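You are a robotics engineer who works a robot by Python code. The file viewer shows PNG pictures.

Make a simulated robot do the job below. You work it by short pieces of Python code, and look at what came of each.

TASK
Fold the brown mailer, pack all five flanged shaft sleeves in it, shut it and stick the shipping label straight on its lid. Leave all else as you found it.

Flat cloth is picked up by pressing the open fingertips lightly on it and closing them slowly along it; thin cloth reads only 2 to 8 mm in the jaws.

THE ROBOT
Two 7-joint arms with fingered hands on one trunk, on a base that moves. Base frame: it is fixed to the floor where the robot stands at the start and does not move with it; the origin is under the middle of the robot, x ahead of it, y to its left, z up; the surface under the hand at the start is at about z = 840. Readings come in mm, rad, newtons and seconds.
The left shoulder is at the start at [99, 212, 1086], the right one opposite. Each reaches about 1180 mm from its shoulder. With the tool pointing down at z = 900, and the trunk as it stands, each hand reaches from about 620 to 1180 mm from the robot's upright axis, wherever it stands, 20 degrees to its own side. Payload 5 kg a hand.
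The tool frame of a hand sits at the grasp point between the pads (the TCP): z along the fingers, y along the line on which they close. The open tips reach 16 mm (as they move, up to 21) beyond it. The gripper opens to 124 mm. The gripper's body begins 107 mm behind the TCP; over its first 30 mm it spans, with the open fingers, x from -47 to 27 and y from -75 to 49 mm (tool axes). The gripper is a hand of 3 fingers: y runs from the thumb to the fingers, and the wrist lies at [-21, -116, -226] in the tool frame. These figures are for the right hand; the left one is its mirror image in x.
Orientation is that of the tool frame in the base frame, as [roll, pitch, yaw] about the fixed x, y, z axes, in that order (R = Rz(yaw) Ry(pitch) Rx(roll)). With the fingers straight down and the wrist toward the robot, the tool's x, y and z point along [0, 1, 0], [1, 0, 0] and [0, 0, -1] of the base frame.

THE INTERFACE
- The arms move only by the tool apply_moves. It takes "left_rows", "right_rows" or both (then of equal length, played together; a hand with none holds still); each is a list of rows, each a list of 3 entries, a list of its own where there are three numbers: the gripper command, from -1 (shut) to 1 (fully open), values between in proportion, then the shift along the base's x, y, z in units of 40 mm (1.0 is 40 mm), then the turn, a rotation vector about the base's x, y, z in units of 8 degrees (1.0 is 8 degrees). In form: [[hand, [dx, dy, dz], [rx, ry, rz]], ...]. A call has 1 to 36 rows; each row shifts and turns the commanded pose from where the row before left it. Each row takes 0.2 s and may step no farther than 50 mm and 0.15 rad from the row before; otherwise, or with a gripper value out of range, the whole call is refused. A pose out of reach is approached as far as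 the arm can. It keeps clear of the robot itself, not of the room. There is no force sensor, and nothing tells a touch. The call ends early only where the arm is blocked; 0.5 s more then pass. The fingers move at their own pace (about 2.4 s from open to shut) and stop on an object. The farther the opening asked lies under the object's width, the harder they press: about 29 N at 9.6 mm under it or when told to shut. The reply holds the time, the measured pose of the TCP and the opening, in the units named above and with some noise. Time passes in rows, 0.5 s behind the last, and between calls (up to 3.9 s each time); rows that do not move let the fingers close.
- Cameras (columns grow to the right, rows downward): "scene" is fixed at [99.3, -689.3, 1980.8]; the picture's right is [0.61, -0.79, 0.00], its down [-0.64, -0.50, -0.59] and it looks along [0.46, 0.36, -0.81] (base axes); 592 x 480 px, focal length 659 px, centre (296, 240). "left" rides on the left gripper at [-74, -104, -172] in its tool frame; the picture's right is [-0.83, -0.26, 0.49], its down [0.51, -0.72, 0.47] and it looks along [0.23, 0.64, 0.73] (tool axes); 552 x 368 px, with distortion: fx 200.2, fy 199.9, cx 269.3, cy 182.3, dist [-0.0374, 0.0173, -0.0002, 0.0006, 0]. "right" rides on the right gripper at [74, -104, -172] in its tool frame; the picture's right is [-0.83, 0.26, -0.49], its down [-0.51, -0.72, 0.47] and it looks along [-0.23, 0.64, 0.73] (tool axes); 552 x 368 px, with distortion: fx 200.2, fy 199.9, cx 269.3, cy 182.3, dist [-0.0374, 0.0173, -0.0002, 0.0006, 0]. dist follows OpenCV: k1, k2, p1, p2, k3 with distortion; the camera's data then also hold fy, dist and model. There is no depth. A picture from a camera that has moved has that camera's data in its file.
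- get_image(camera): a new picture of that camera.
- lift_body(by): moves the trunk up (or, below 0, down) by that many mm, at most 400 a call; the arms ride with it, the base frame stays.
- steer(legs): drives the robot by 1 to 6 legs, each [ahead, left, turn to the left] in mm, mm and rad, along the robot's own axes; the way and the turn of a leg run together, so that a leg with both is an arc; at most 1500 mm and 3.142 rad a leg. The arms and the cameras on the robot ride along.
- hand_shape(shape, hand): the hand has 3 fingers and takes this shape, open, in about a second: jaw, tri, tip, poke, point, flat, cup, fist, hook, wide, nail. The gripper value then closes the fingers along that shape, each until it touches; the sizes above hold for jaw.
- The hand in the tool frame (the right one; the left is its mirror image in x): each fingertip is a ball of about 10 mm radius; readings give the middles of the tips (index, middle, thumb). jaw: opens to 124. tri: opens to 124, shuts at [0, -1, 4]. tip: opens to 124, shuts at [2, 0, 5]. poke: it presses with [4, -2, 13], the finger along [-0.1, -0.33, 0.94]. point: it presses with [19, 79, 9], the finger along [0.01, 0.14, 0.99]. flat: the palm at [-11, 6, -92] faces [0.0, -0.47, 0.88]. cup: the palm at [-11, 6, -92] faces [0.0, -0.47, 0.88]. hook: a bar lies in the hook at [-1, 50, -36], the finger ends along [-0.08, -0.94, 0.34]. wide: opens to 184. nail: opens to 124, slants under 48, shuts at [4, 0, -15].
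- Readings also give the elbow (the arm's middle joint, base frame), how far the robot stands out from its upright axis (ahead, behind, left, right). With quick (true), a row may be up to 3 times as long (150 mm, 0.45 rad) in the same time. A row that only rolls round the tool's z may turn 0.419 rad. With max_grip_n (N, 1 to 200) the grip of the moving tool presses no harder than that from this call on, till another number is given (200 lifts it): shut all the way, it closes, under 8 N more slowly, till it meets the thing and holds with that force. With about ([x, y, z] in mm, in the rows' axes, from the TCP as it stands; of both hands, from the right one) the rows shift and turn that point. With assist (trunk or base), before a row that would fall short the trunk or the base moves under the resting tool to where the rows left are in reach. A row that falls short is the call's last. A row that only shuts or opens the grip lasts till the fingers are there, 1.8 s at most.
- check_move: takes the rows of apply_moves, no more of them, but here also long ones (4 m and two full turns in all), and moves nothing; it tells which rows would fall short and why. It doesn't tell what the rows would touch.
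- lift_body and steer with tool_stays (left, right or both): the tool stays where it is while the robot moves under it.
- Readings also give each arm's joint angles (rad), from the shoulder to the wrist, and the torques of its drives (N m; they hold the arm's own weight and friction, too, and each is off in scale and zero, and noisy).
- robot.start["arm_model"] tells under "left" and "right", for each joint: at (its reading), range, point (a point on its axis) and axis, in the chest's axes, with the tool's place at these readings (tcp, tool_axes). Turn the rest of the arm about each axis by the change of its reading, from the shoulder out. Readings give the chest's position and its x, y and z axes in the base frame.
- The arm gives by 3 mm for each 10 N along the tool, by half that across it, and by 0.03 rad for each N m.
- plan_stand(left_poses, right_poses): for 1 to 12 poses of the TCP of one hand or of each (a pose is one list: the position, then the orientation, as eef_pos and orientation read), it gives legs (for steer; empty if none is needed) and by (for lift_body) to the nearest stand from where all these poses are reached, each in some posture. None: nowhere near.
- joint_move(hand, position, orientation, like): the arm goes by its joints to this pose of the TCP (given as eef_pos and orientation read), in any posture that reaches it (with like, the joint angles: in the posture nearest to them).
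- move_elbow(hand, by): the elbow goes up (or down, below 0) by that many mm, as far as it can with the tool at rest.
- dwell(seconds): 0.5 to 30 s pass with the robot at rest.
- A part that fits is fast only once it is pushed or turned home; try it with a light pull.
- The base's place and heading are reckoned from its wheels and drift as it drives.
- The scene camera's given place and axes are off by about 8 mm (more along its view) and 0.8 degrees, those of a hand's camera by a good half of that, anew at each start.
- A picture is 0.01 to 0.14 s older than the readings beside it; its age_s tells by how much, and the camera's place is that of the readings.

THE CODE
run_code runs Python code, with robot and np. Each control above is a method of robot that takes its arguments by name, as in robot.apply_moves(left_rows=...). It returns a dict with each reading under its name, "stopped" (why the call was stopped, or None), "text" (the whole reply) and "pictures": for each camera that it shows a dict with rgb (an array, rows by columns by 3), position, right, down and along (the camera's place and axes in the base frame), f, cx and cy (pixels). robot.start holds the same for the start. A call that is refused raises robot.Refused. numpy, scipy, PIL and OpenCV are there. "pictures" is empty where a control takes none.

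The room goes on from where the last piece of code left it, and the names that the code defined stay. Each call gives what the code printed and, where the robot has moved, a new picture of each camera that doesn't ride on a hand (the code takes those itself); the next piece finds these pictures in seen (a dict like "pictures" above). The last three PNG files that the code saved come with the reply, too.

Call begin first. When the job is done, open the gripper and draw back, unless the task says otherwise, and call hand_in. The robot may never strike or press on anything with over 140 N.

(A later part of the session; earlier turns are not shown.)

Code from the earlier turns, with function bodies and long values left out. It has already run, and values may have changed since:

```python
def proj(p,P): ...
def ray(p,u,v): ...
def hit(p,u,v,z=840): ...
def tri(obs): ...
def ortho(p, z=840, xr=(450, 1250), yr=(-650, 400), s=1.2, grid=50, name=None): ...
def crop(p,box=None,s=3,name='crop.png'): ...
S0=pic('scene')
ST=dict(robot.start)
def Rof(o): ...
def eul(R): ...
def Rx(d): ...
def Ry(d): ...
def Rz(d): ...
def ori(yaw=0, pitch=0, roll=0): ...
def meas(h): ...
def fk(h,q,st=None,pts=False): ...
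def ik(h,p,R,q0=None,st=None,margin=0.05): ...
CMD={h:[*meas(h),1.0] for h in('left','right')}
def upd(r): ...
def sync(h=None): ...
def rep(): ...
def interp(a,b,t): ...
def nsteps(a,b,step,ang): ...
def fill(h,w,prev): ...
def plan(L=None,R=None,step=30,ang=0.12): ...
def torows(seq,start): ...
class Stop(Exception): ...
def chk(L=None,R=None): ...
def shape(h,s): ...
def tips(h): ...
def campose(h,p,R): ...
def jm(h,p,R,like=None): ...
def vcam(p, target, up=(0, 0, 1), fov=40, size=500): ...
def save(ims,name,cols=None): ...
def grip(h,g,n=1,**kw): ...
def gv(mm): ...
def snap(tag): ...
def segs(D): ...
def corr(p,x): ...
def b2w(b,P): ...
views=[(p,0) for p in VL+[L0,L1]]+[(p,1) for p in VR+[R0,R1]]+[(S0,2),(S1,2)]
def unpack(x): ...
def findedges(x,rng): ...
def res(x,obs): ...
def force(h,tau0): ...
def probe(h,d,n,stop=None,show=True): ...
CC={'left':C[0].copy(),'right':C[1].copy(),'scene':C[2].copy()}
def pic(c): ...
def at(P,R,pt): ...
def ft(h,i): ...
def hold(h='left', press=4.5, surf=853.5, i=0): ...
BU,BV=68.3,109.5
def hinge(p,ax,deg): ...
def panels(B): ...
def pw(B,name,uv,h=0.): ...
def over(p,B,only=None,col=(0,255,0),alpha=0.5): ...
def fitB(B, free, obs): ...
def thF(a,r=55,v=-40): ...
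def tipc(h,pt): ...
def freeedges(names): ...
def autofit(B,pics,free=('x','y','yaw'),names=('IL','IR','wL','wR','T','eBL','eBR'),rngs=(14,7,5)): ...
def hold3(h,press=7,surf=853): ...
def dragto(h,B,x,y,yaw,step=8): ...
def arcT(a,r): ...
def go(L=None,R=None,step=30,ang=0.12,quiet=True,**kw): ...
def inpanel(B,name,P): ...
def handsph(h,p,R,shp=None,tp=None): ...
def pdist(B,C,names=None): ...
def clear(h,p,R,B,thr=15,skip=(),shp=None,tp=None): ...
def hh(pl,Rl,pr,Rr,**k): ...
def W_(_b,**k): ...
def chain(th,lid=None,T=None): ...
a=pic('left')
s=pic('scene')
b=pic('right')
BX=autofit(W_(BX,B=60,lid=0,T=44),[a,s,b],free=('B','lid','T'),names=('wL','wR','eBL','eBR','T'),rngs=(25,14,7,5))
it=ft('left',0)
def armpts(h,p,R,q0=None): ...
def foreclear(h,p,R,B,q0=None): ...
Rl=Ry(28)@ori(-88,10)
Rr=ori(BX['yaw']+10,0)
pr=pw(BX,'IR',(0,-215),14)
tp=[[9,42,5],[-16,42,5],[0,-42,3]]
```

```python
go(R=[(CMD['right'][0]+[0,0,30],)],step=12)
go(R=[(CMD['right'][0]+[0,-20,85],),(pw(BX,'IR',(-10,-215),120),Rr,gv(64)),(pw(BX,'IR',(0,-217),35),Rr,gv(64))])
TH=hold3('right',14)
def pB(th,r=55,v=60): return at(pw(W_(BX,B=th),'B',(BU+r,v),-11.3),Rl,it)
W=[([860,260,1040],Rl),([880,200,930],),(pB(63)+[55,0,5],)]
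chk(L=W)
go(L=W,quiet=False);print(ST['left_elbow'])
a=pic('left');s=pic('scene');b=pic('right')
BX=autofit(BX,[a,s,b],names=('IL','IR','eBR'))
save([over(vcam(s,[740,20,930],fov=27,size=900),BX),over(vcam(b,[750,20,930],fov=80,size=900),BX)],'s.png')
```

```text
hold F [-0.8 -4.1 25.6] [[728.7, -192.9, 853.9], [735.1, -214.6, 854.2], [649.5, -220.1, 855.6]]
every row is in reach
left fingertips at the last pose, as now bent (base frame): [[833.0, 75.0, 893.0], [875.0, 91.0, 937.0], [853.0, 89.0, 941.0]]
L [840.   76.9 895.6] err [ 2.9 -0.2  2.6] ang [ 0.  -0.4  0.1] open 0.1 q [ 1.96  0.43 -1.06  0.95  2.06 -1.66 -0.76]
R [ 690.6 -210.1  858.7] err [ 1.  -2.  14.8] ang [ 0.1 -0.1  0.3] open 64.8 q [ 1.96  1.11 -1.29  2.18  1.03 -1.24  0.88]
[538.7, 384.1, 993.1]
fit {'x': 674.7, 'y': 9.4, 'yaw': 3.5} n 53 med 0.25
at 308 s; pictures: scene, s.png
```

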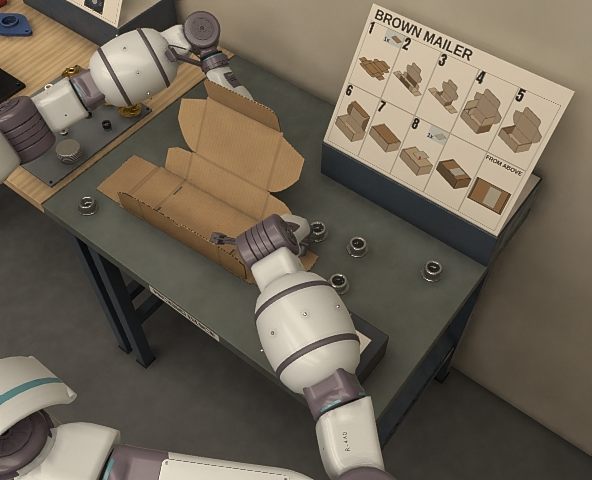

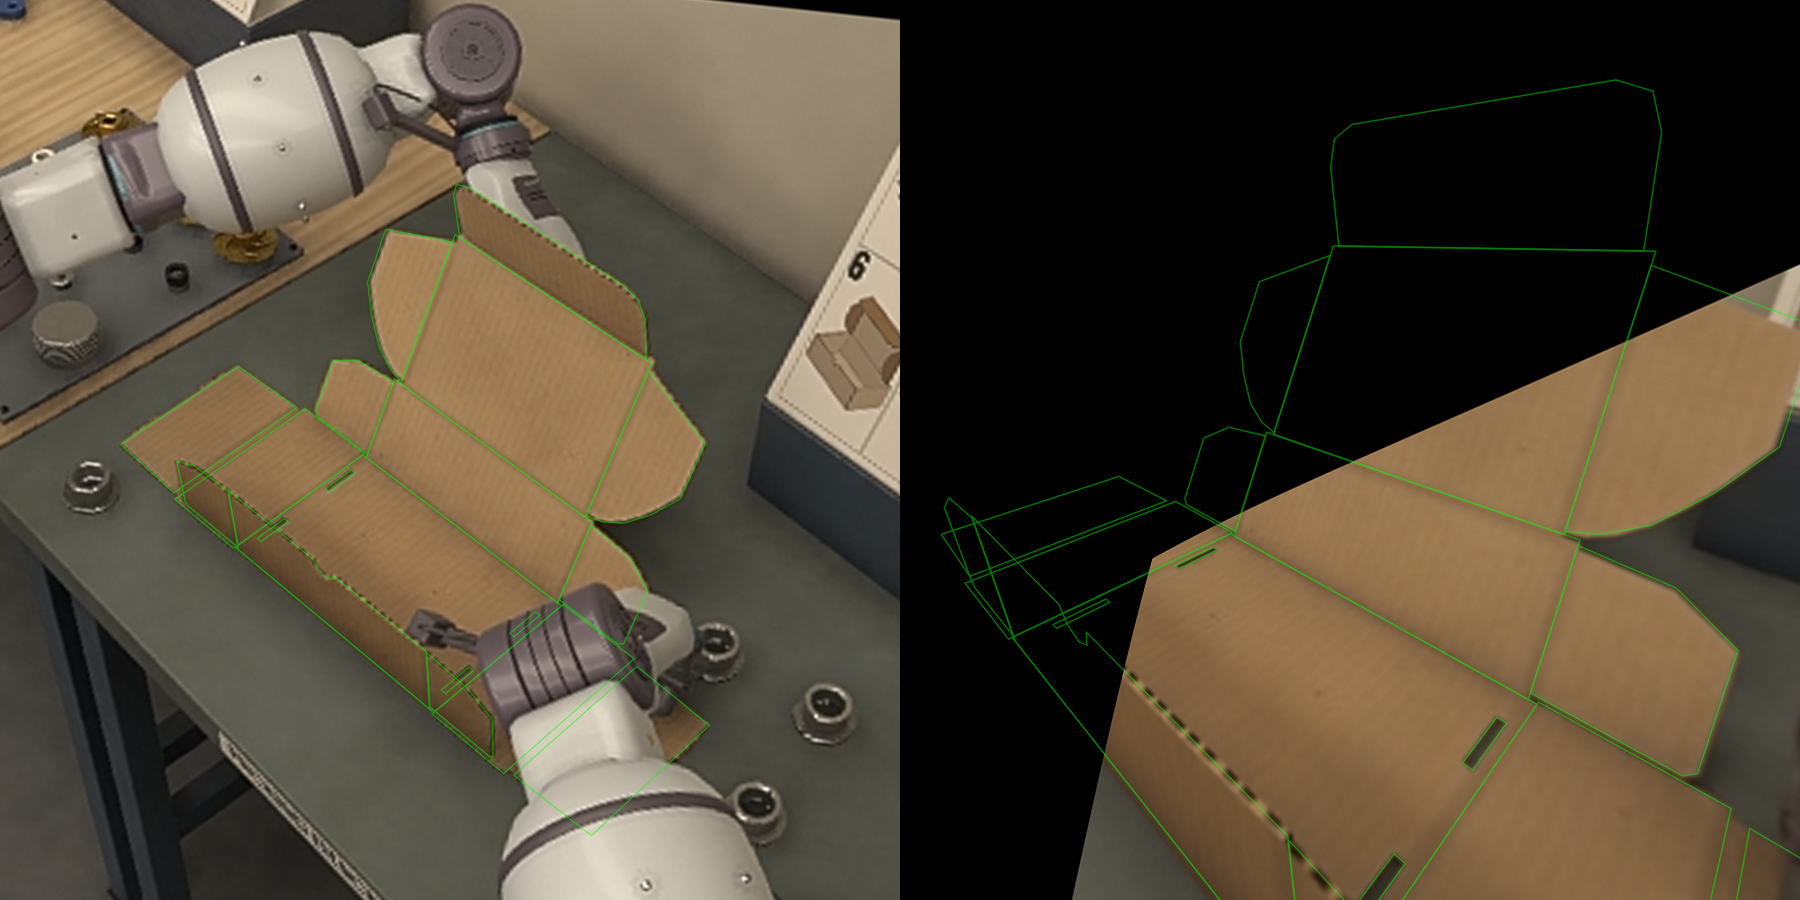

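```python
go(L=[(pB(t),) for t in(63,72,82,92,102,112,122,130)],step=12)
b=pic('right');s=pic('scene');Bt=W_(BX,B=128,lid=3)
im1=[over(vcam(b,[700,-20,900],fov=90,size=650),Bt),over(vcam(s,[700,20,930],fov=25,size=650),Bt)]
print(ST['left_fingertips'],tips('left')[0])
go(L=[(pB(t),) for t in(120,108,96,86)]+[(pB(86)+[30,0,0],)],step=12)
a=pic('left');s=pic('scene');b=pic('right')
BX=autofit(W_(BX,B=86),[s,b],names=('IL','IR'))
BX=autofit(BX,[s,b],free=('B','lid','T'),names=('wL','wR','eBL','eBR','T'),rngs=(25,14,7,5))
save(im1+[over(vcam(b,[750,20,930],fov=90,size=650),BX),over(vcam(s,[740,20,930],fov=27,size=650),BX)],'s.png',2)
```

```text
[[-4.4, 1.0, 3.5], [13.3, -4.1, -57.6], [-9.1, -3.2, -49.6]] [713.644  72.732 895.304]
fit {'x': 666.5, 'y': 9.7, 'yaw': 5.8} n 40 med 0.25
fit {'B': 72.7, 'lid': 0.6, 'T': 60.2} n 61 med 0.36
at 312 s; pictures: scene, s.png
```

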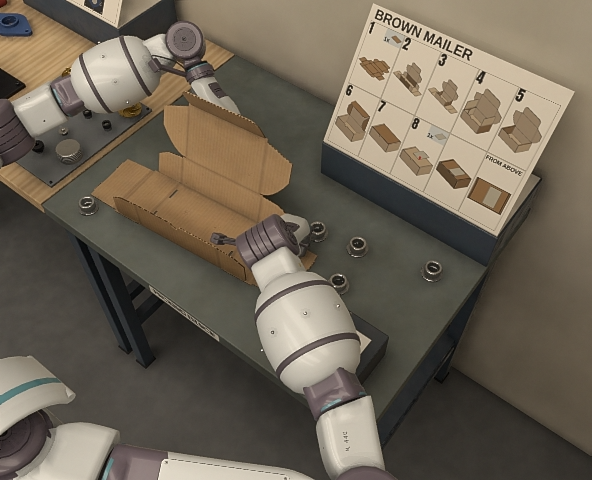

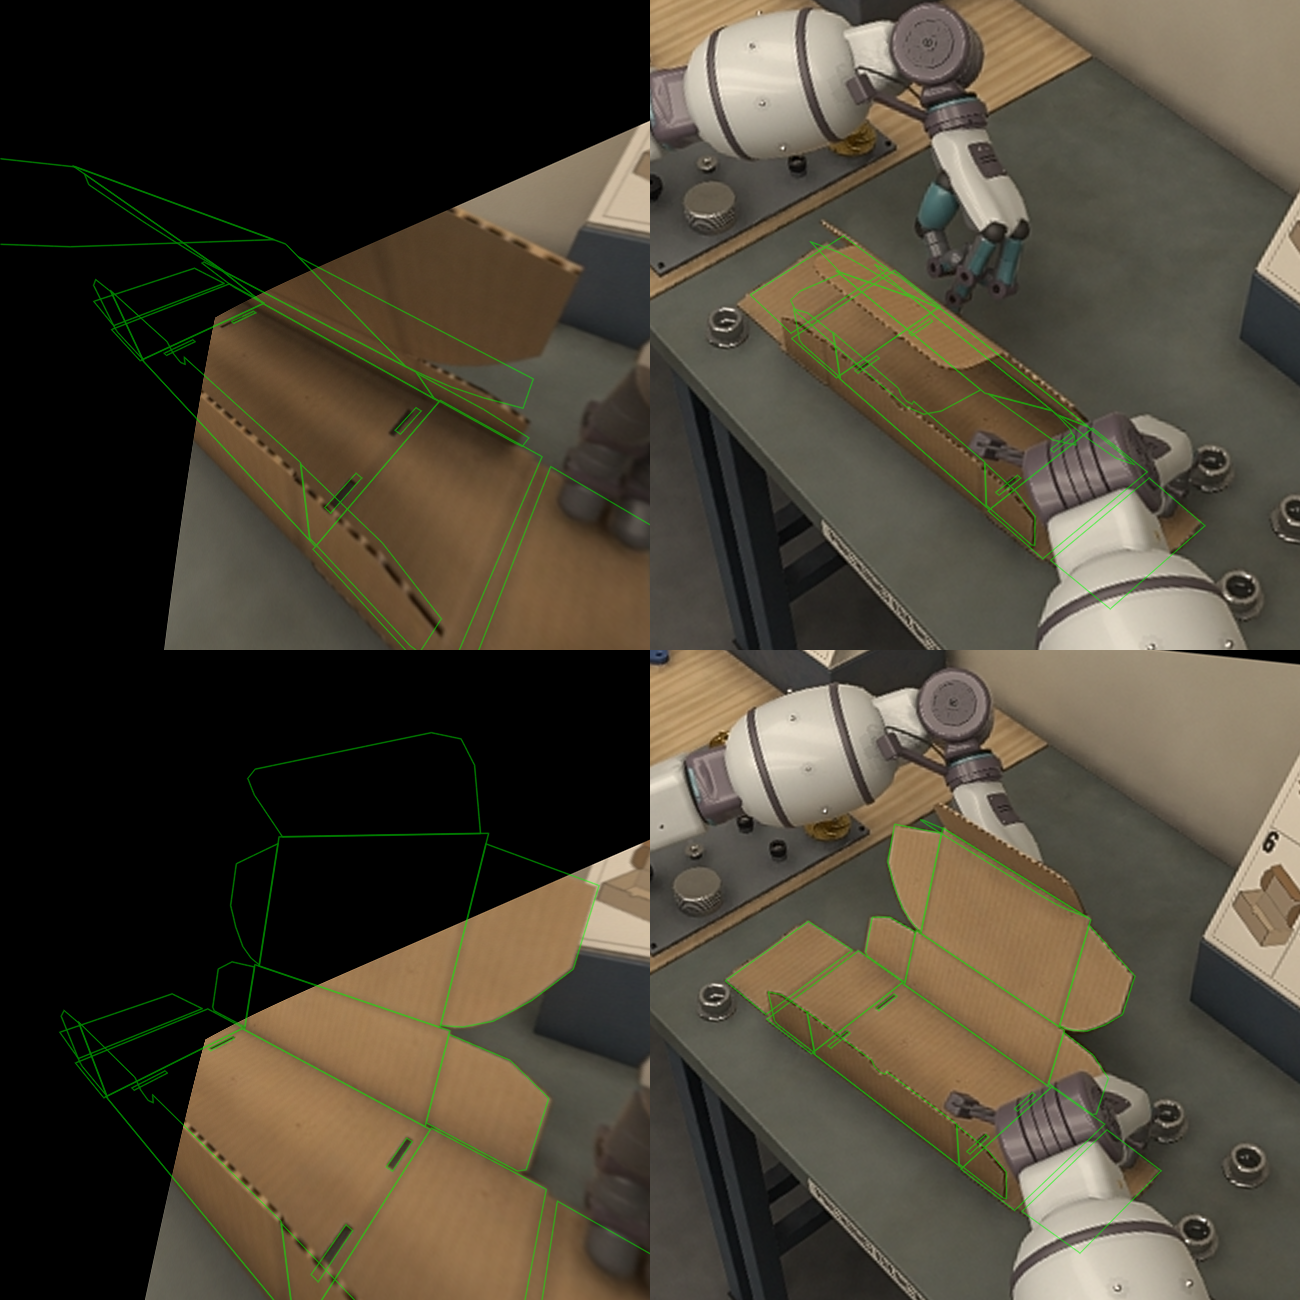

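```python
BX['T']=36
def pB(th,r=64,v=15): return at(pw(W_(BX,B=th),'B',(BU+r,v),-11.3),Rl,it)
go(L=[(pB(75)+[45,0,0],)])
go(L=[(pB(t),) for t in(75,85,95,105,115,124,132)],step=12)
b=pic('right');s=pic('scene')
Bt=autofit(W_(BX,B=128,lid=3),[s,b],names=('IL','IR'))
Bt=autofit(Bt,[s,b],free=('B',),names=('wR','eBR'),rngs=(25,14,7,5))
print(tips('left')[0],inpanel(Bt,'B',tips('left')[0]))
save([over(vcam(b,[700,-20,900],fov=90,size=800),Bt),over(vcam(s,[700,20,930],fov=25,size=800),Bt)],'s.png')
```

```text
fit {'x': 664.0, 'y': 10.2, 'yaw': 6.0} n 39 med 0.28
fit {'B': 129.6} n 1 med 0.01
[701.643  30.039 899.501] [130.186  15.795 -13.832]
at 316 s; pictures: scene, s.png
```

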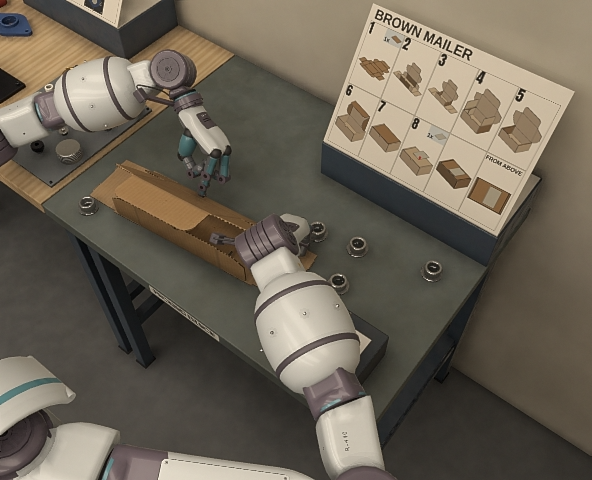

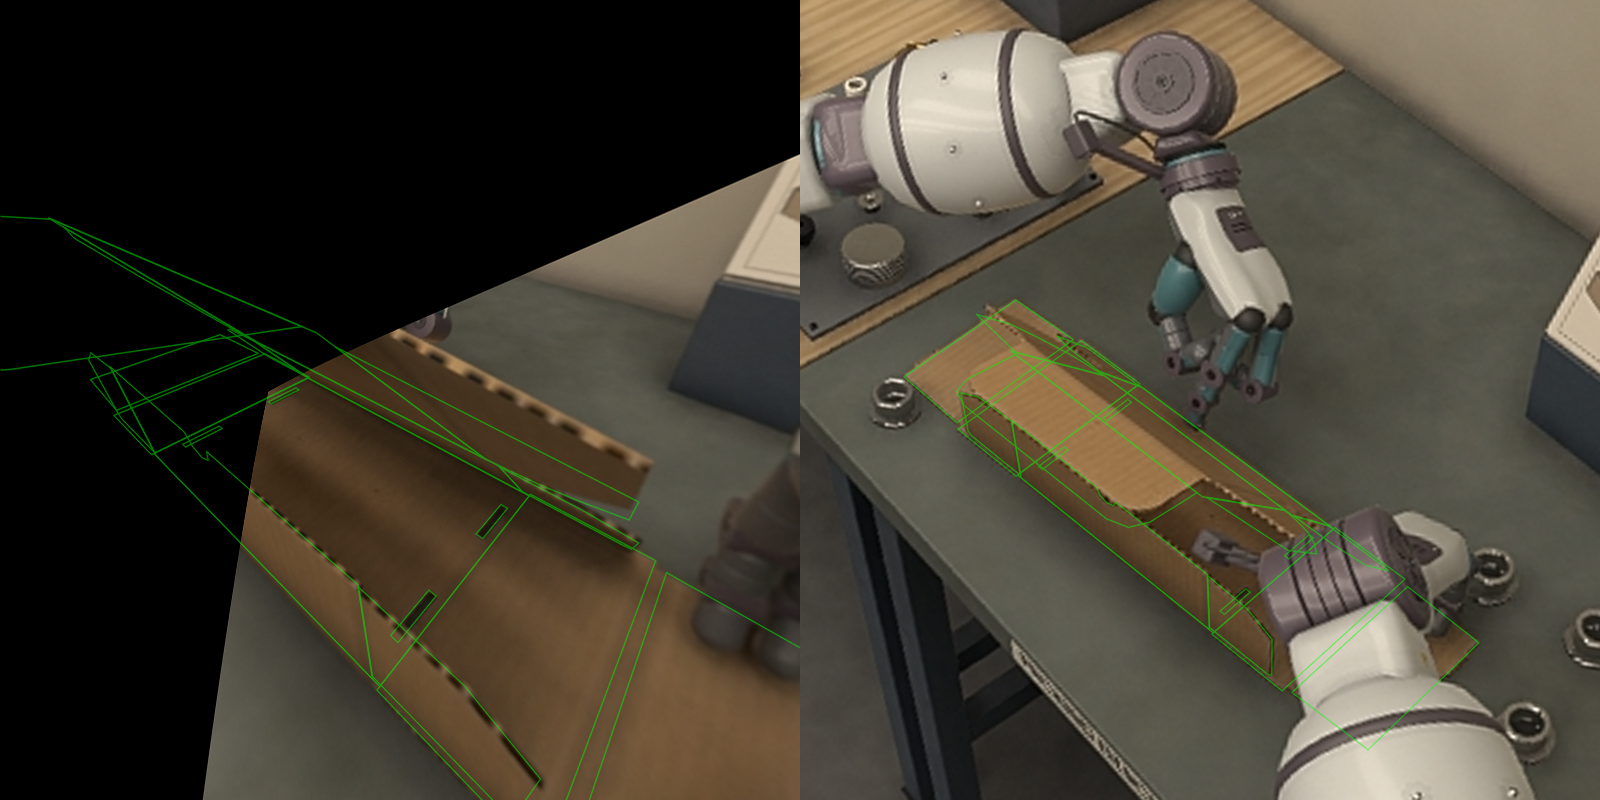

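```python
BX.update(x=664,y=10.2,yaw=6.0)
go(L=[(pB(t),) for t in(131,135)],step=12)
go(L=[(pB(t),) for t in(122,110,98,88)]+[(pB(86)+[30,0,0],)],step=12)
a=pic('left');s=pic('scene');b=pic('right')
BX=autofit(W_(BX,B=86),[s,b],names=('IL','IR'))
BX=autofit(BX,[s,b],free=('B','lid'),names=('wL','wR','eBL','eBR'),rngs=(25,14,7,5))
save([over(vcam(b,[750,20,930],fov=90,size=800),BX),over(vcam(s,[740,20,930],fov=27,size=800),BX)],'s.png',2)
```

```text
fit {'x': 664.3, 'y': 10.3, 'yaw': 6.4} n 39 med 0.19
fit {'B': 90.7, 'lid': -0.7} n 56 med 0.22
at 319 s; pictures: scene, s.png
```

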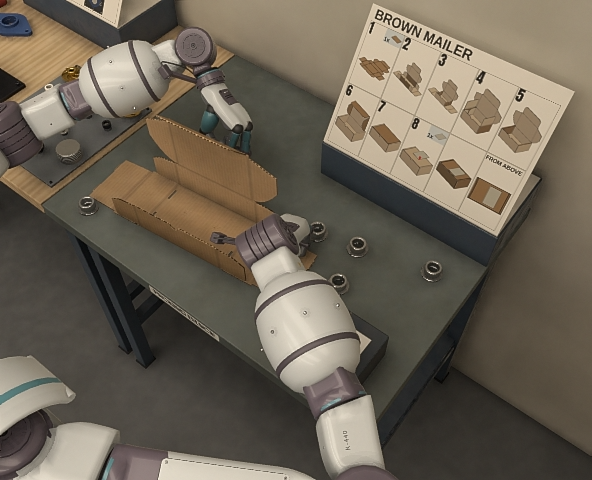

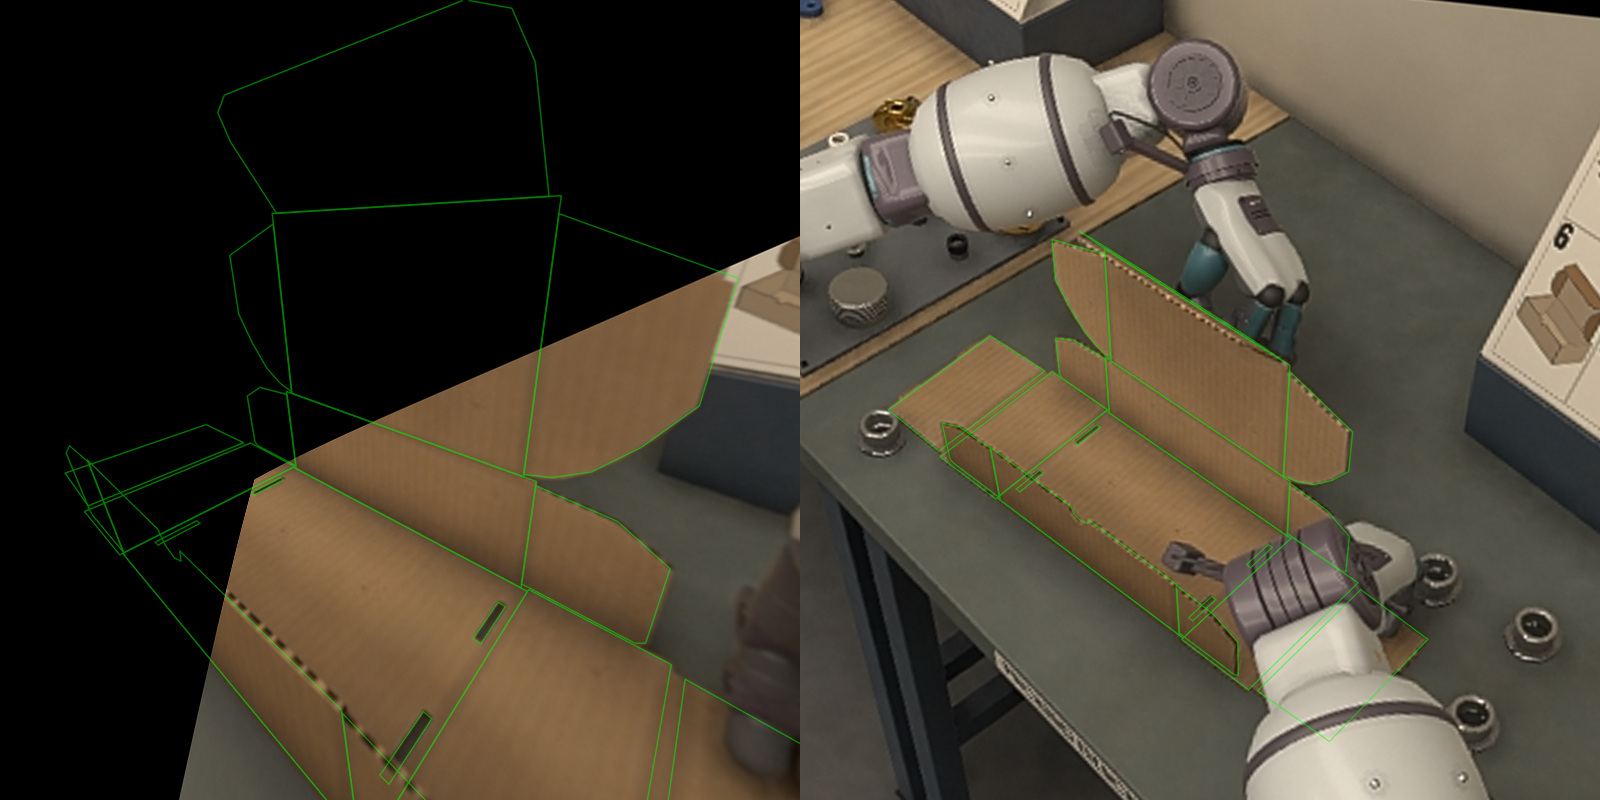

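```python
go(L=[(CMD['left'][0]+[30,60,20],),(CMD['left'][0]+[50,200,60],),([760,290,990],ori(-80,12))])
shape('left','point');grip('left',-1,2);print(ST['left_fingertips']);it=ft('left',0)
def earP(B,n,a,r=48,z=28,h=-11.3):
    s=1 if n[2]=='L' else -1;f=-1 if n[1]=='F' else 1
    return pw(W_(B,**{n:a}),n,(f*(BU+z),s*(105.5+r)),h)
for n,yaws in(('eBL',(-90,-75,-60)),('eFL',(-90,-70))):
  for yaw in yaws:
    for pitch in(5,15):
        R=ori(BX['yaw']+yaw,pitch);o=[]
        for a in(-8,10,30,50,70,90,110,127):
            o+=[(a,c) for c in clear('left',at(earP(BX,n,a),R,it),R,W_(BX,**{n:max(a,0)}),4,('t0',))]
        print(n,yaw,pitch,o)
```

```text
left point 0.1 [[-18.7, 79.6, 0.3], [14.2, -8.7, -65.9], [-24.2, 39.9, -33.1]]
[[-19.2, 78.1, 0.3], [14.1, -7.4, -70.1], [-23.2, 36.7, -31.5]]
eBL -90 5 [(10, 'f0-eBL:1'), (30, 'f0-eBL:3'), (50, 'f0-eBL:3'), (70, 'f0-eBL:4'), (90, 'f0-eBL:3'), (90, 'f1-wL:1'), (90, 'palm-wL:-3'), (110, 'f0-eBL:3'), (110, 'f1-wL:-1'), (110, 'palm-wL:-9'), (127, 'f0-eBL:2'), (127, 'f1-wL:-5'), (127, 'palm-wL:-13')]
eBL -90 15 [(10, 'f0-eBL:2'), (30, 'f0-eBL:4'), (110, 'palm-wL:3'), (127, 'f0-eBL:4'), (127, 'f1-wL:-5'), (127, 'palm-wL:-10')]
eBL -75 5 [(10, 'f0-eBL:0'), (30, 'f0-eBL:2'), (50, 'f0-eBL:3'), (70, 'f0-eBL:4'), (90, 'f0-eBL:4'), (110, 'f0-eBL:3'), (127, 'f0-eBL:2'), (127, 'palm-wL:3')]
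eBL -75 15 [(10, 'f0-eBL:-0'), (30, 'f0-eBL:2')]
eBL -60 5 [(10, 'f0-eBL:-1'), (30, 'f0-eBL:1'), (50, 'f0-eBL:2'), (70, 'f0-eBL:3'), (90, 'f0-eBL:4'), (110, 'f0-eBL:4'), (127, 'f0-eBL:3')]
eBL -60 15 [(-8, 'f0-eBL:2'), (10, 'f0-eBL:-3'), (30, 'f0-eBL:1'), (50, 'f0-eBL:3')]
eFL -90 5 [(-8, 'f0-eFL:2'), (10, 'f0-eFL:-3'), (30, 'f0-eFL:-0'), (50, 'f0-eFL:1'), (70, 'f0-eFL:3'), (90, 'f0-eFL:3'), (110, 'f0-eFL:4'), (127, 'f0-eFL:4')]
eFL -90 15 [(-8, 'f0-eFL:2'), (10, 'f0-eFL:-2'), (30, 'f0-eFL:1'), (50, 'f0-eFL:3')]
eFL -70 5 [(10, 'f0-eFL:-0'), (30, 'f0-eFL:1'), (50, 'f0-eFL:2'), (70, 'f0-eFL:3'), (90, 'f0-eFL:4'), (110, 'f0-eFL:3'), (127, 'f0-eFL:3')]
eFL -70 15 [(10, 'f0-eFL:1'), (30, 'f0-eFL:3')]
at 325 s; pictures: scene
```

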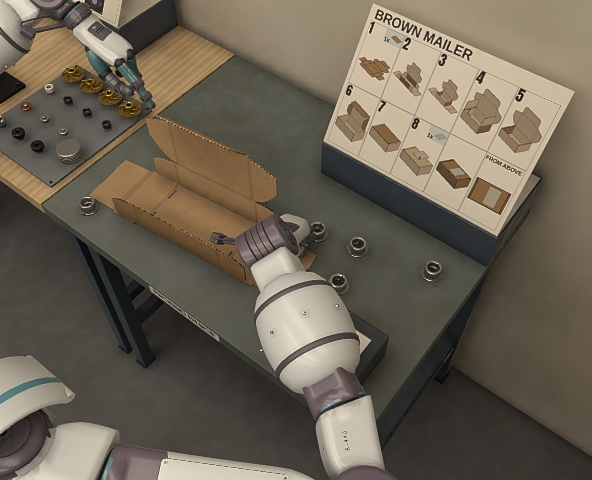

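```python
def earW(h,n,a,**k):
    m=1 if h=='left' else -1
    yaw=np.interp(a,[0,100],[-86,-70]) if n[1]=='B' else -72
    R=ori(BX['yaw']+m*yaw,15);return (at(earP(BX,n,a,**k),R,ft(h,0)),R)
def fold_ear(h,n,amax=127):
    K=h[0].upper();s=1 if h=='left' else -1;ey=Rz(BX['yaw'])@[0,s,0]
    p0,R0=earW(h,n,-12)
    go(**{K:[(p0+ey*55+[0,0,75],R0),(p0+ey*20+[0,0,15],R0),(p0,R0)]},step=25)
    go(**{K:[earW(h,n,a) for a in list(range(0,amax-5,13))+[amax]]},step=12)
    p=pic(h);T=pw(BX,'bot',((-45 if n[1]=='F' else 45),s*110),30)
    ims=[over(vcam(p,T,fov=60,size=650),W_(BX,**{n:amax}),['bot','F','B',n])]
    go(**{K:[earW(h,n,a) for a in(112,98,84,70,60)]},step=12)
    go(**{K:[(CMD[h][0]+ey*35+[0,0,10],),(CMD[h][0]+ey*70+[0,0,65],)]},step=20)
    BX[n]=85;p=pic(h);sc=pic('scene')
    ims+=[over(vcam(p,T,fov=50,size=650),BX,['bot','F','B',n]),over(vcam(sc,T,fov=14,size=650),BX,['bot','F','B',n])]
    save(ims,'v.png')
fold_ear('left','eBL')
```

```text
at 335 s; pictures: scene, v.png
```

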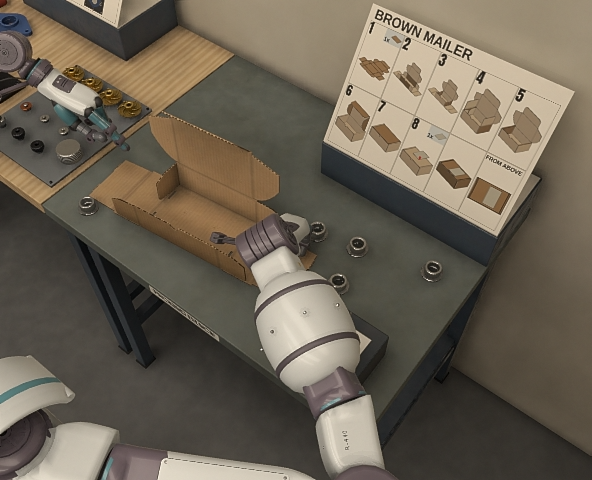

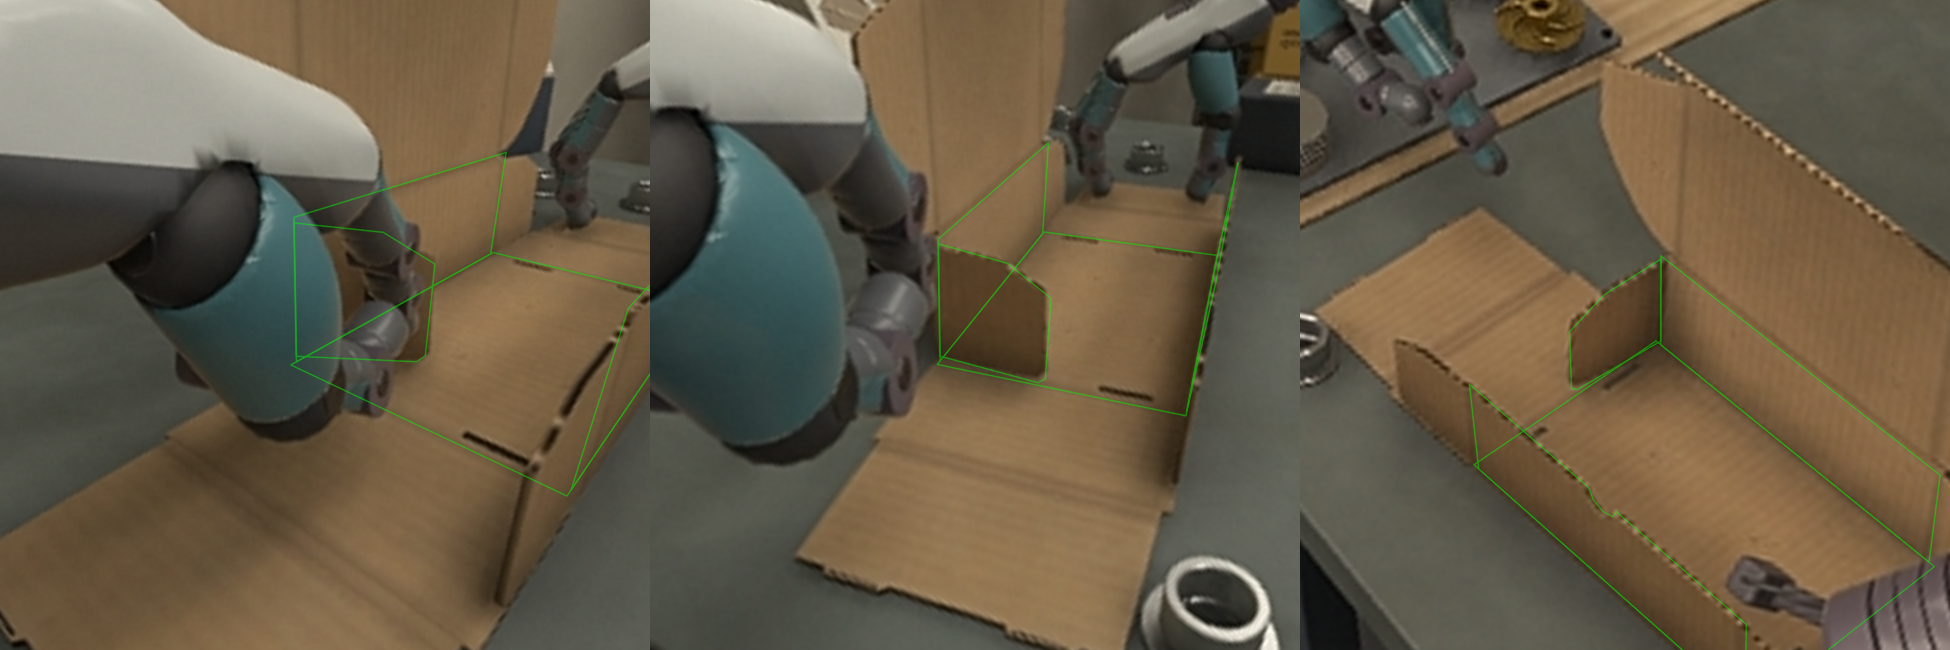

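```python
p0,R0=earW('left','eFL',-12)
go(L=[(CMD['left'][0]+[0,10,25],),(p0+[-6,55,90],R0)])
fold_ear('left','eFL',129)
```

```text
at 345 s; pictures: scene, v.png
```

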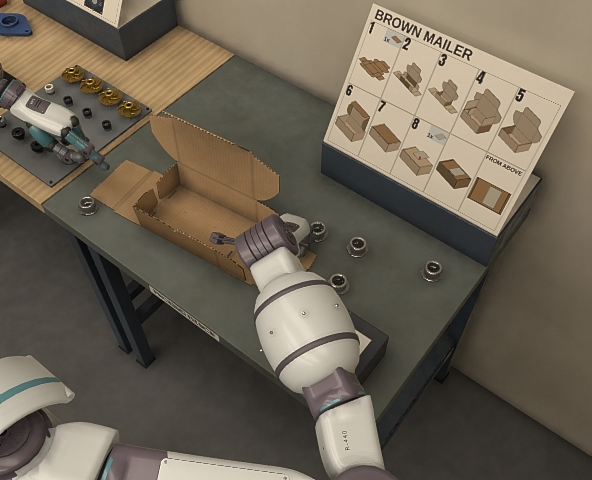

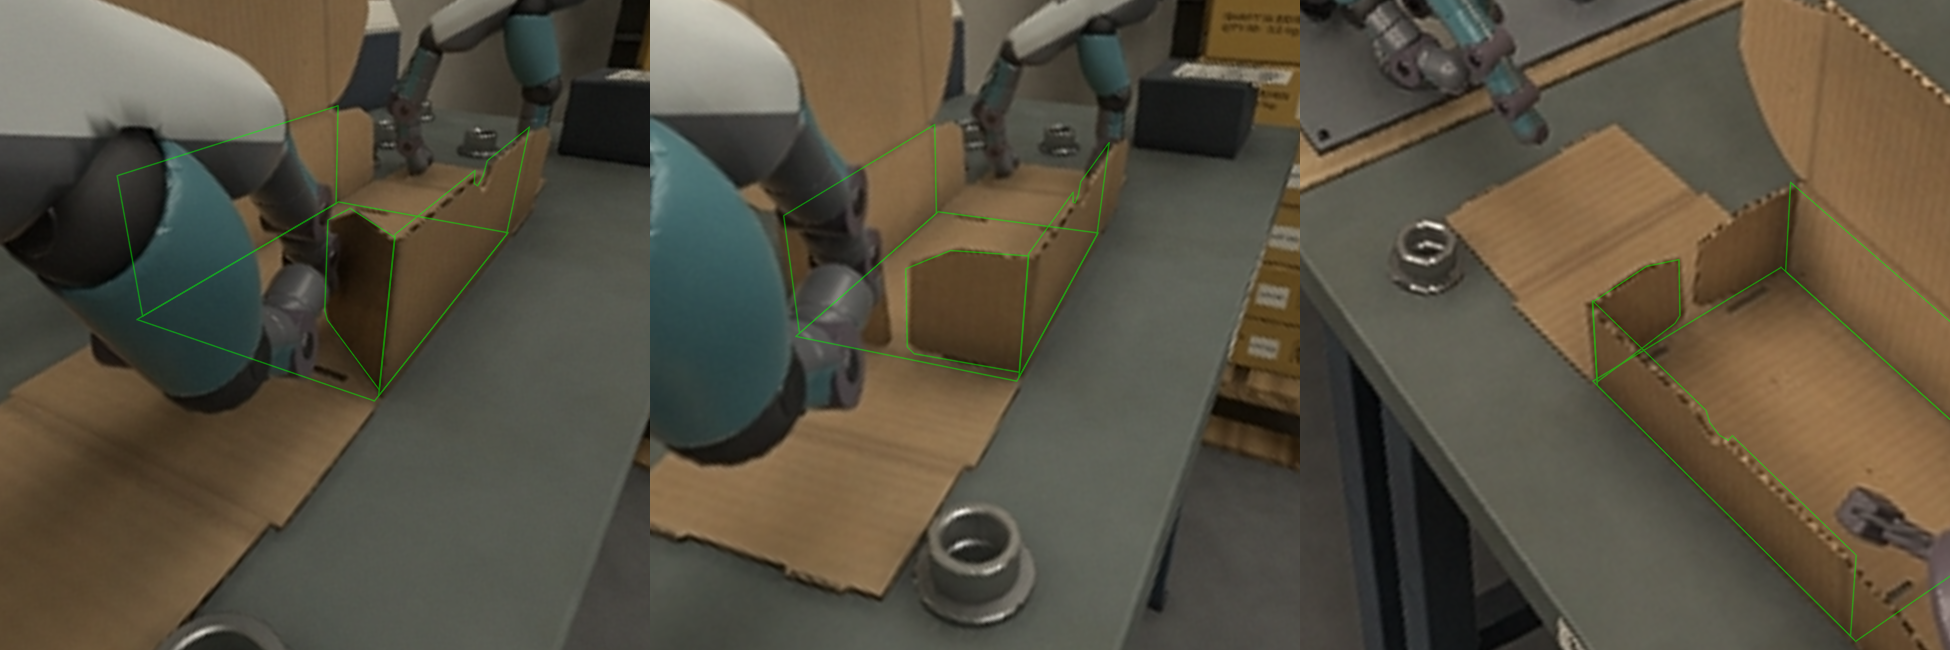

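```python
Rl=ori(BX['yaw']-12,0)
go(L=[(CMD['left'][0]+[20,0,50],),(pw(BX,'IL',(-10,225),130),Rl)])
shape('left','jaw');grip('left',gv(64),2)
go(L=[(pw(BX,'IL',(0,219),35),Rl)])
THl=hold3('left',12)
go(R=[(CMD['right'][0]+[0,0,35],)],step=12)
go(R=[(CMD['right'][0]+[-10,-20,100],),([690,-240,980],ori(60,5))])
shape('right','point');grip('right',-1,2);print(ST['right_fingertips'])
b=pic('right');s=pic('scene');a=pic('left')
BX=autofit(BX,[s,b,a],names=('IL','IR'))
ortho(b,842,(560,960),(-420,-20),2.2,20,'a.png');save([over(vcam(b,[700,-120,860],fov=90,size=800),BX),over(vcam(s,[740,-20,900],fov=30,size=800),BX)],'s.png',2)
```

```text
left jaw 112.3 [[-9.1, 69.8, 4.1], [15.1, 60.6, 5.0], [-1.6, -66.6, 3.0]]
hold F [ 1.6 -0.4 16.2] [[680.5, 214.0, 853.1], [683.2, 238.3, 853.5], [596.7, 229.7, 853.7]]
right point 0.0 [[18.5, 79.1, -0.1], [-13.4, -9.5, -67.0], [23.7, 39.2, -32.1]]
[[19.3, 78.4, -0.5], [-12.8, -8.3, -69.3], [22.6, 37.2, -31.8]]
fit {'x': 664.0, 'y': 10.1, 'yaw': 6.0} n 77 med 0.29
at 361 s; pictures: scene, a.png, s.png
```

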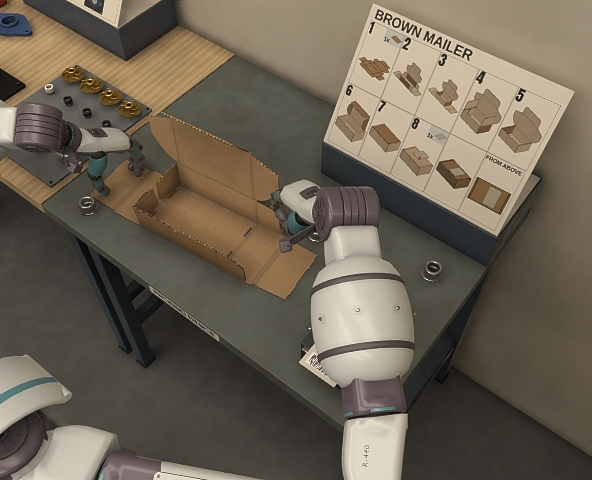

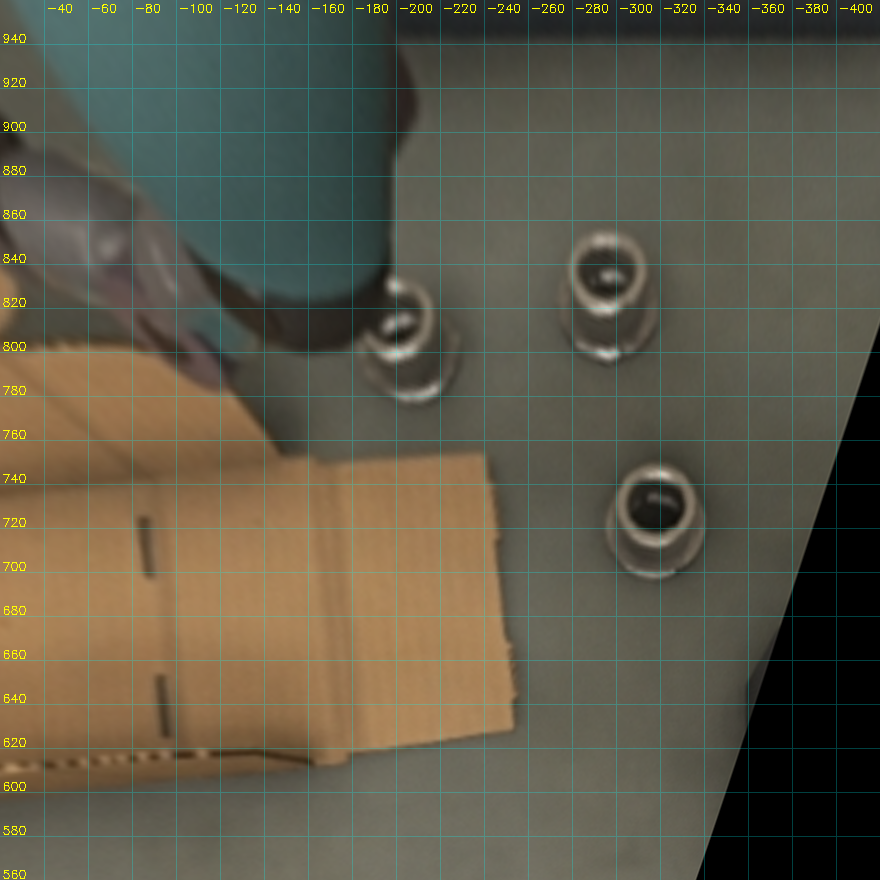

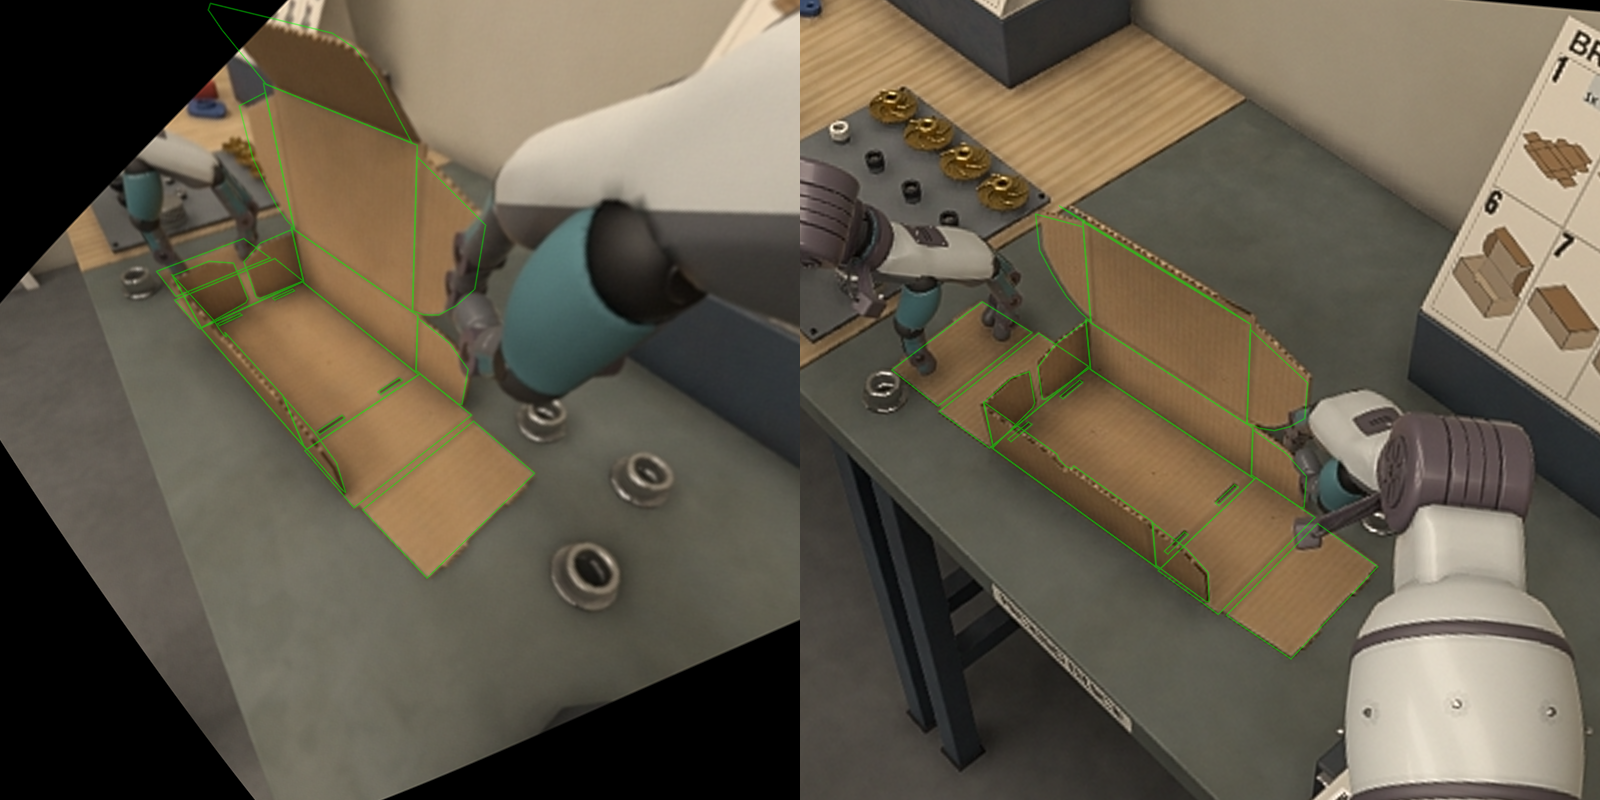

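```python
p0,R0=earW('right','eBR',-12)
go(R=[(p0+[8,-75,100],R0)])
fold_ear('right','eBR',128)
```

```text
at 372 s; pictures: scene, v.png
```

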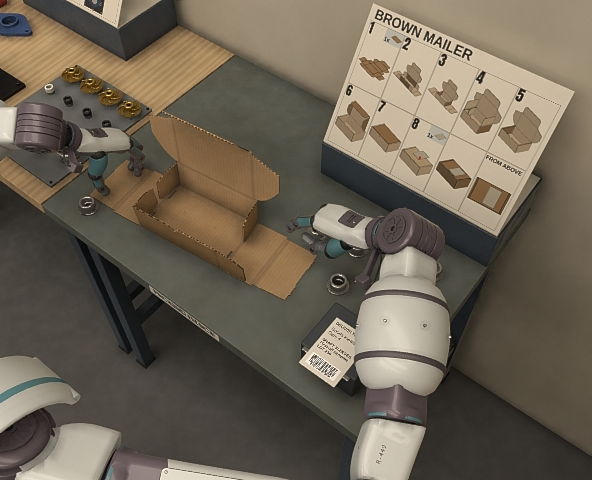

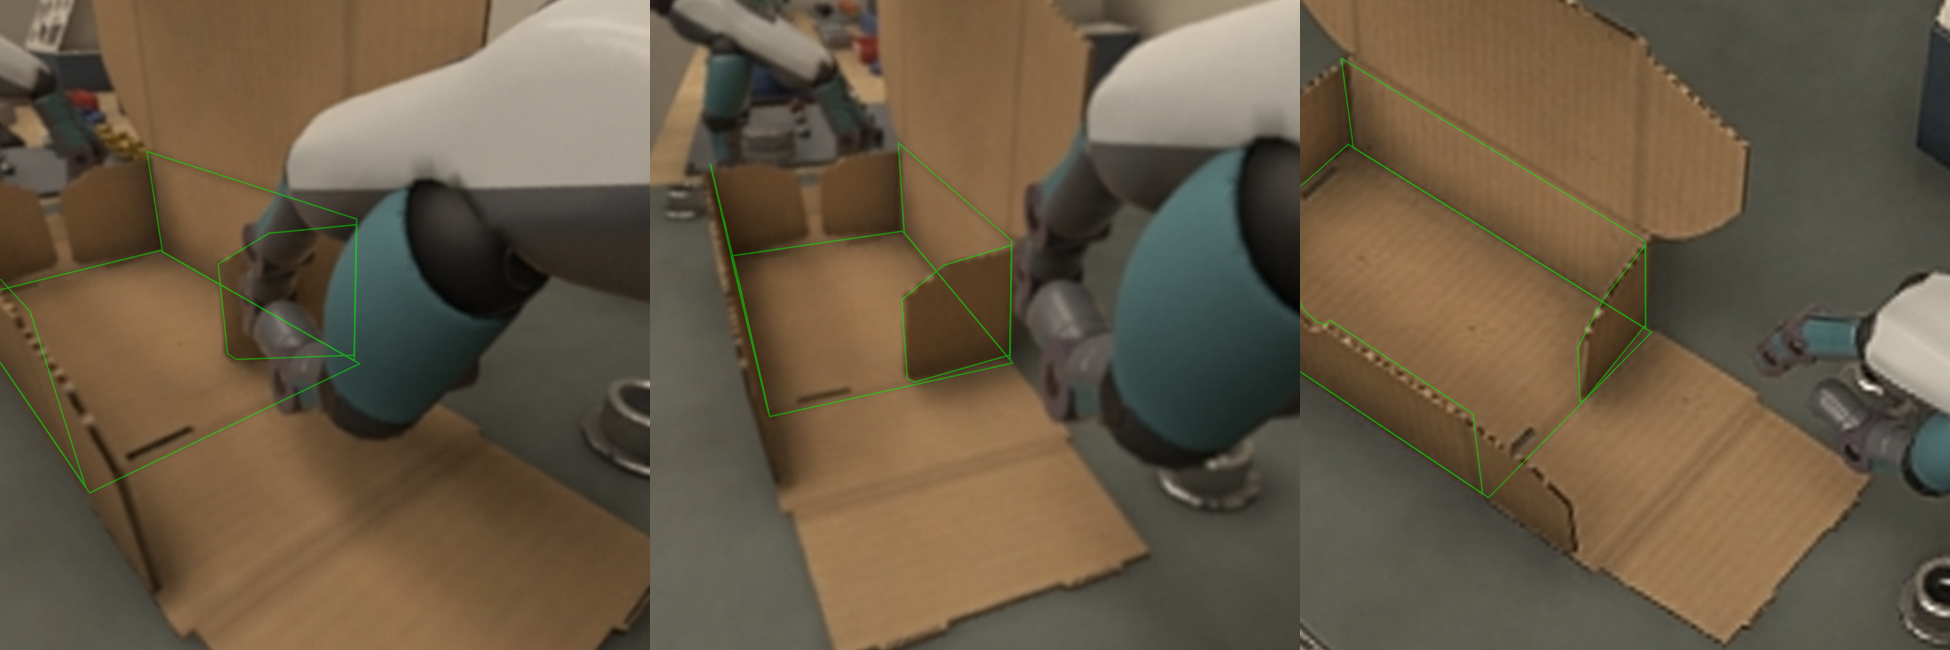

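```python
S0c=corr(S0,CC['scene']);R0c=corr(R0,CC['right'])
print(tri([(S0c,336.5,317.5),(R0c,133.3,228.3)]),tri([(S0c,299,361),(R0c,68.3,311.5)]))
print('box corners',tri([(S0c,337,303),(R0c,133,210)]),tri([(S0c,301,343),(R0c,76,275)]))
zl=tri([(S0c,336.5,317.5),(R0c,133.3,228.3)])[0][2]
ortho(R0c,zl,(460,720),(-520,-280),3,20,'a.png')
DISP=(np.array([490,-460,840.]),np.array([650,-335,zl+3]))
def dispclear(h,p,R):
    q,e,P=ik(h,p,R);w,el=P[5],P[3]
    ts=np.linspace(0,1,13);C=w+(el-w)*ts[:,None];r=np.interp(ts,[0,.15,.3,.5,.65,1],[58,50,72,72,55,65])
    C2,r2,_=handsph(h,p,R);C=np.r_[C,C2];r=np.r_[r,r2]
    d=np.linalg.norm(C-np.clip(C,*DISP),axis=1)-r;return round(d.min()),P[3].round(0)
for a in(-12,30,90,129): print(dispclear('right',*earW('right','eFR',a)))
print(ST['right_elbow'])
```

```text
Traceback (most recent call last):
  File "code57", line 2, in <module>
    S0c=corr(S0,CC['scene']);R0c=corr(R0,CC['right'])
                                 ~~~~^^^^^^^^^^^^^^^^
  File "code12", line 17, in corr
    A=np.array([p['right'],p['down'],p['along']]).T
                ~^^^^^^^^^
IndexError: only integers, slices (`:`), ellipsis (`...`), numpy.newaxis (`None`) and integer or boolean arrays are valid indices
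at 372 s; pictures: none, as the robot has not moved
```

```python
S0c=corr(S0,CC['scene']);R0c=corr(views[12][0],CC['right'])
print(tri([(S0c,336.5,317.5),(R0c,133.3,228.3)]),tri([(S0c,299,361),(R0c,68.3,311.5)]))
print('box corners',tri([(S0c,337,303),(R0c,133,210)]),tri([(S0c,301,343),(R0c,76,275)]))
zl=tri([(S0c,336.5,317.5),(R0c,133.3,228.3)])[0][2]
ortho(R0c,zl,(460,720),(-520,-280),3,20,'a.png')
DISP=(np.array([485,-470,840.]),np.array([650,-350,zl+3]))
def dispclear(h,p,R):
    q,e,P=ik(h,p,R);w,el=P[5],P[3]
    ts=np.linspace(0,1,13);C=w+(el-w)*ts[:,None];r=np.interp(ts,[0,.15,.3,.5,.65,1],[58,50,72,72,55,65])
    C2,r2,_=handsph(h,p,R);C=np.r_[C,C2];r=np.r_[r,r2]
    d=np.linalg.norm(C-np.clip(C,*DISP),axis=1)-r;return round(d.min()),P[3].round(0)
for a in(-12,30,90,129): print(dispclear('right',*earW('right','eFR',a)))
print(ST['right_elbow'])
```

```text
(array([ 627.171, -378.59 ,  909.25 ]), [0.7397460547339663, 0.7397460547340621]) (array([ 512.131, -380.967,  918.691]), [1.3942926167572567, 1.394292616757168])
box corners (array([ 652.318, -361.018,  909.822]), [0.2669294574072359, 0.26692945740725943]) (array([ 546.695, -358.158,  906.742]), [0.824701732566925, 0.8247017325668557])
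(47, array([ 229., -669., 1030.]))
(49, array([ 258., -658., 1019.]))
(41, array([ 302., -636., 1004.]))
(37, array([ 317., -628., 1001.]))
[333.8, -625.8, 1019.5]
at 372 s; pictures: a.png
```

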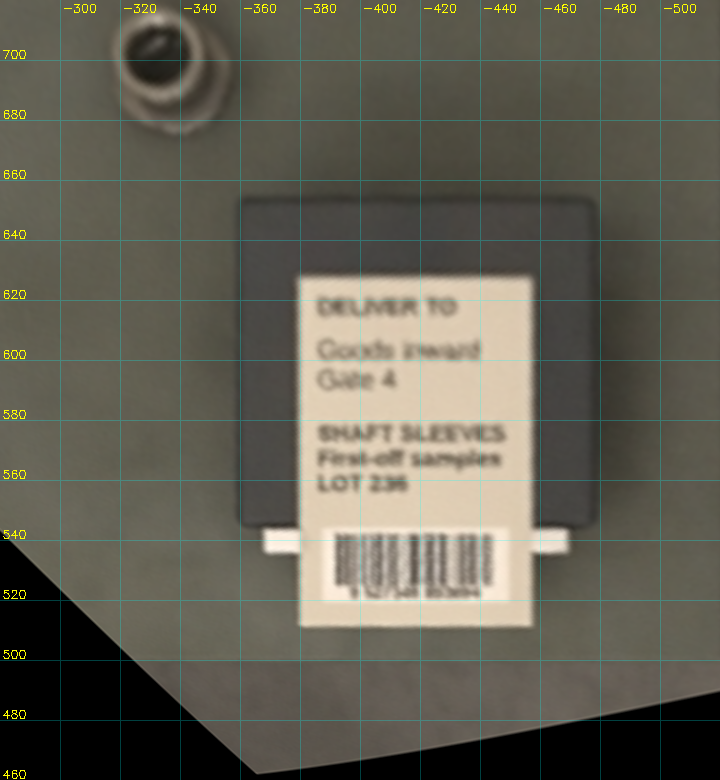

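```python
DISP=(np.array([505,-482,840.]),np.array([657,-356,920.]))
p0,R0_=earW('right','eFR',-12)
go(R=[(CMD['right'][0]+[0,-10,25],),(p0+[6,-55,90],R0_)])
fold_ear('right','eFR',129)
```

```text
at 382 s; pictures: scene, v.png
```

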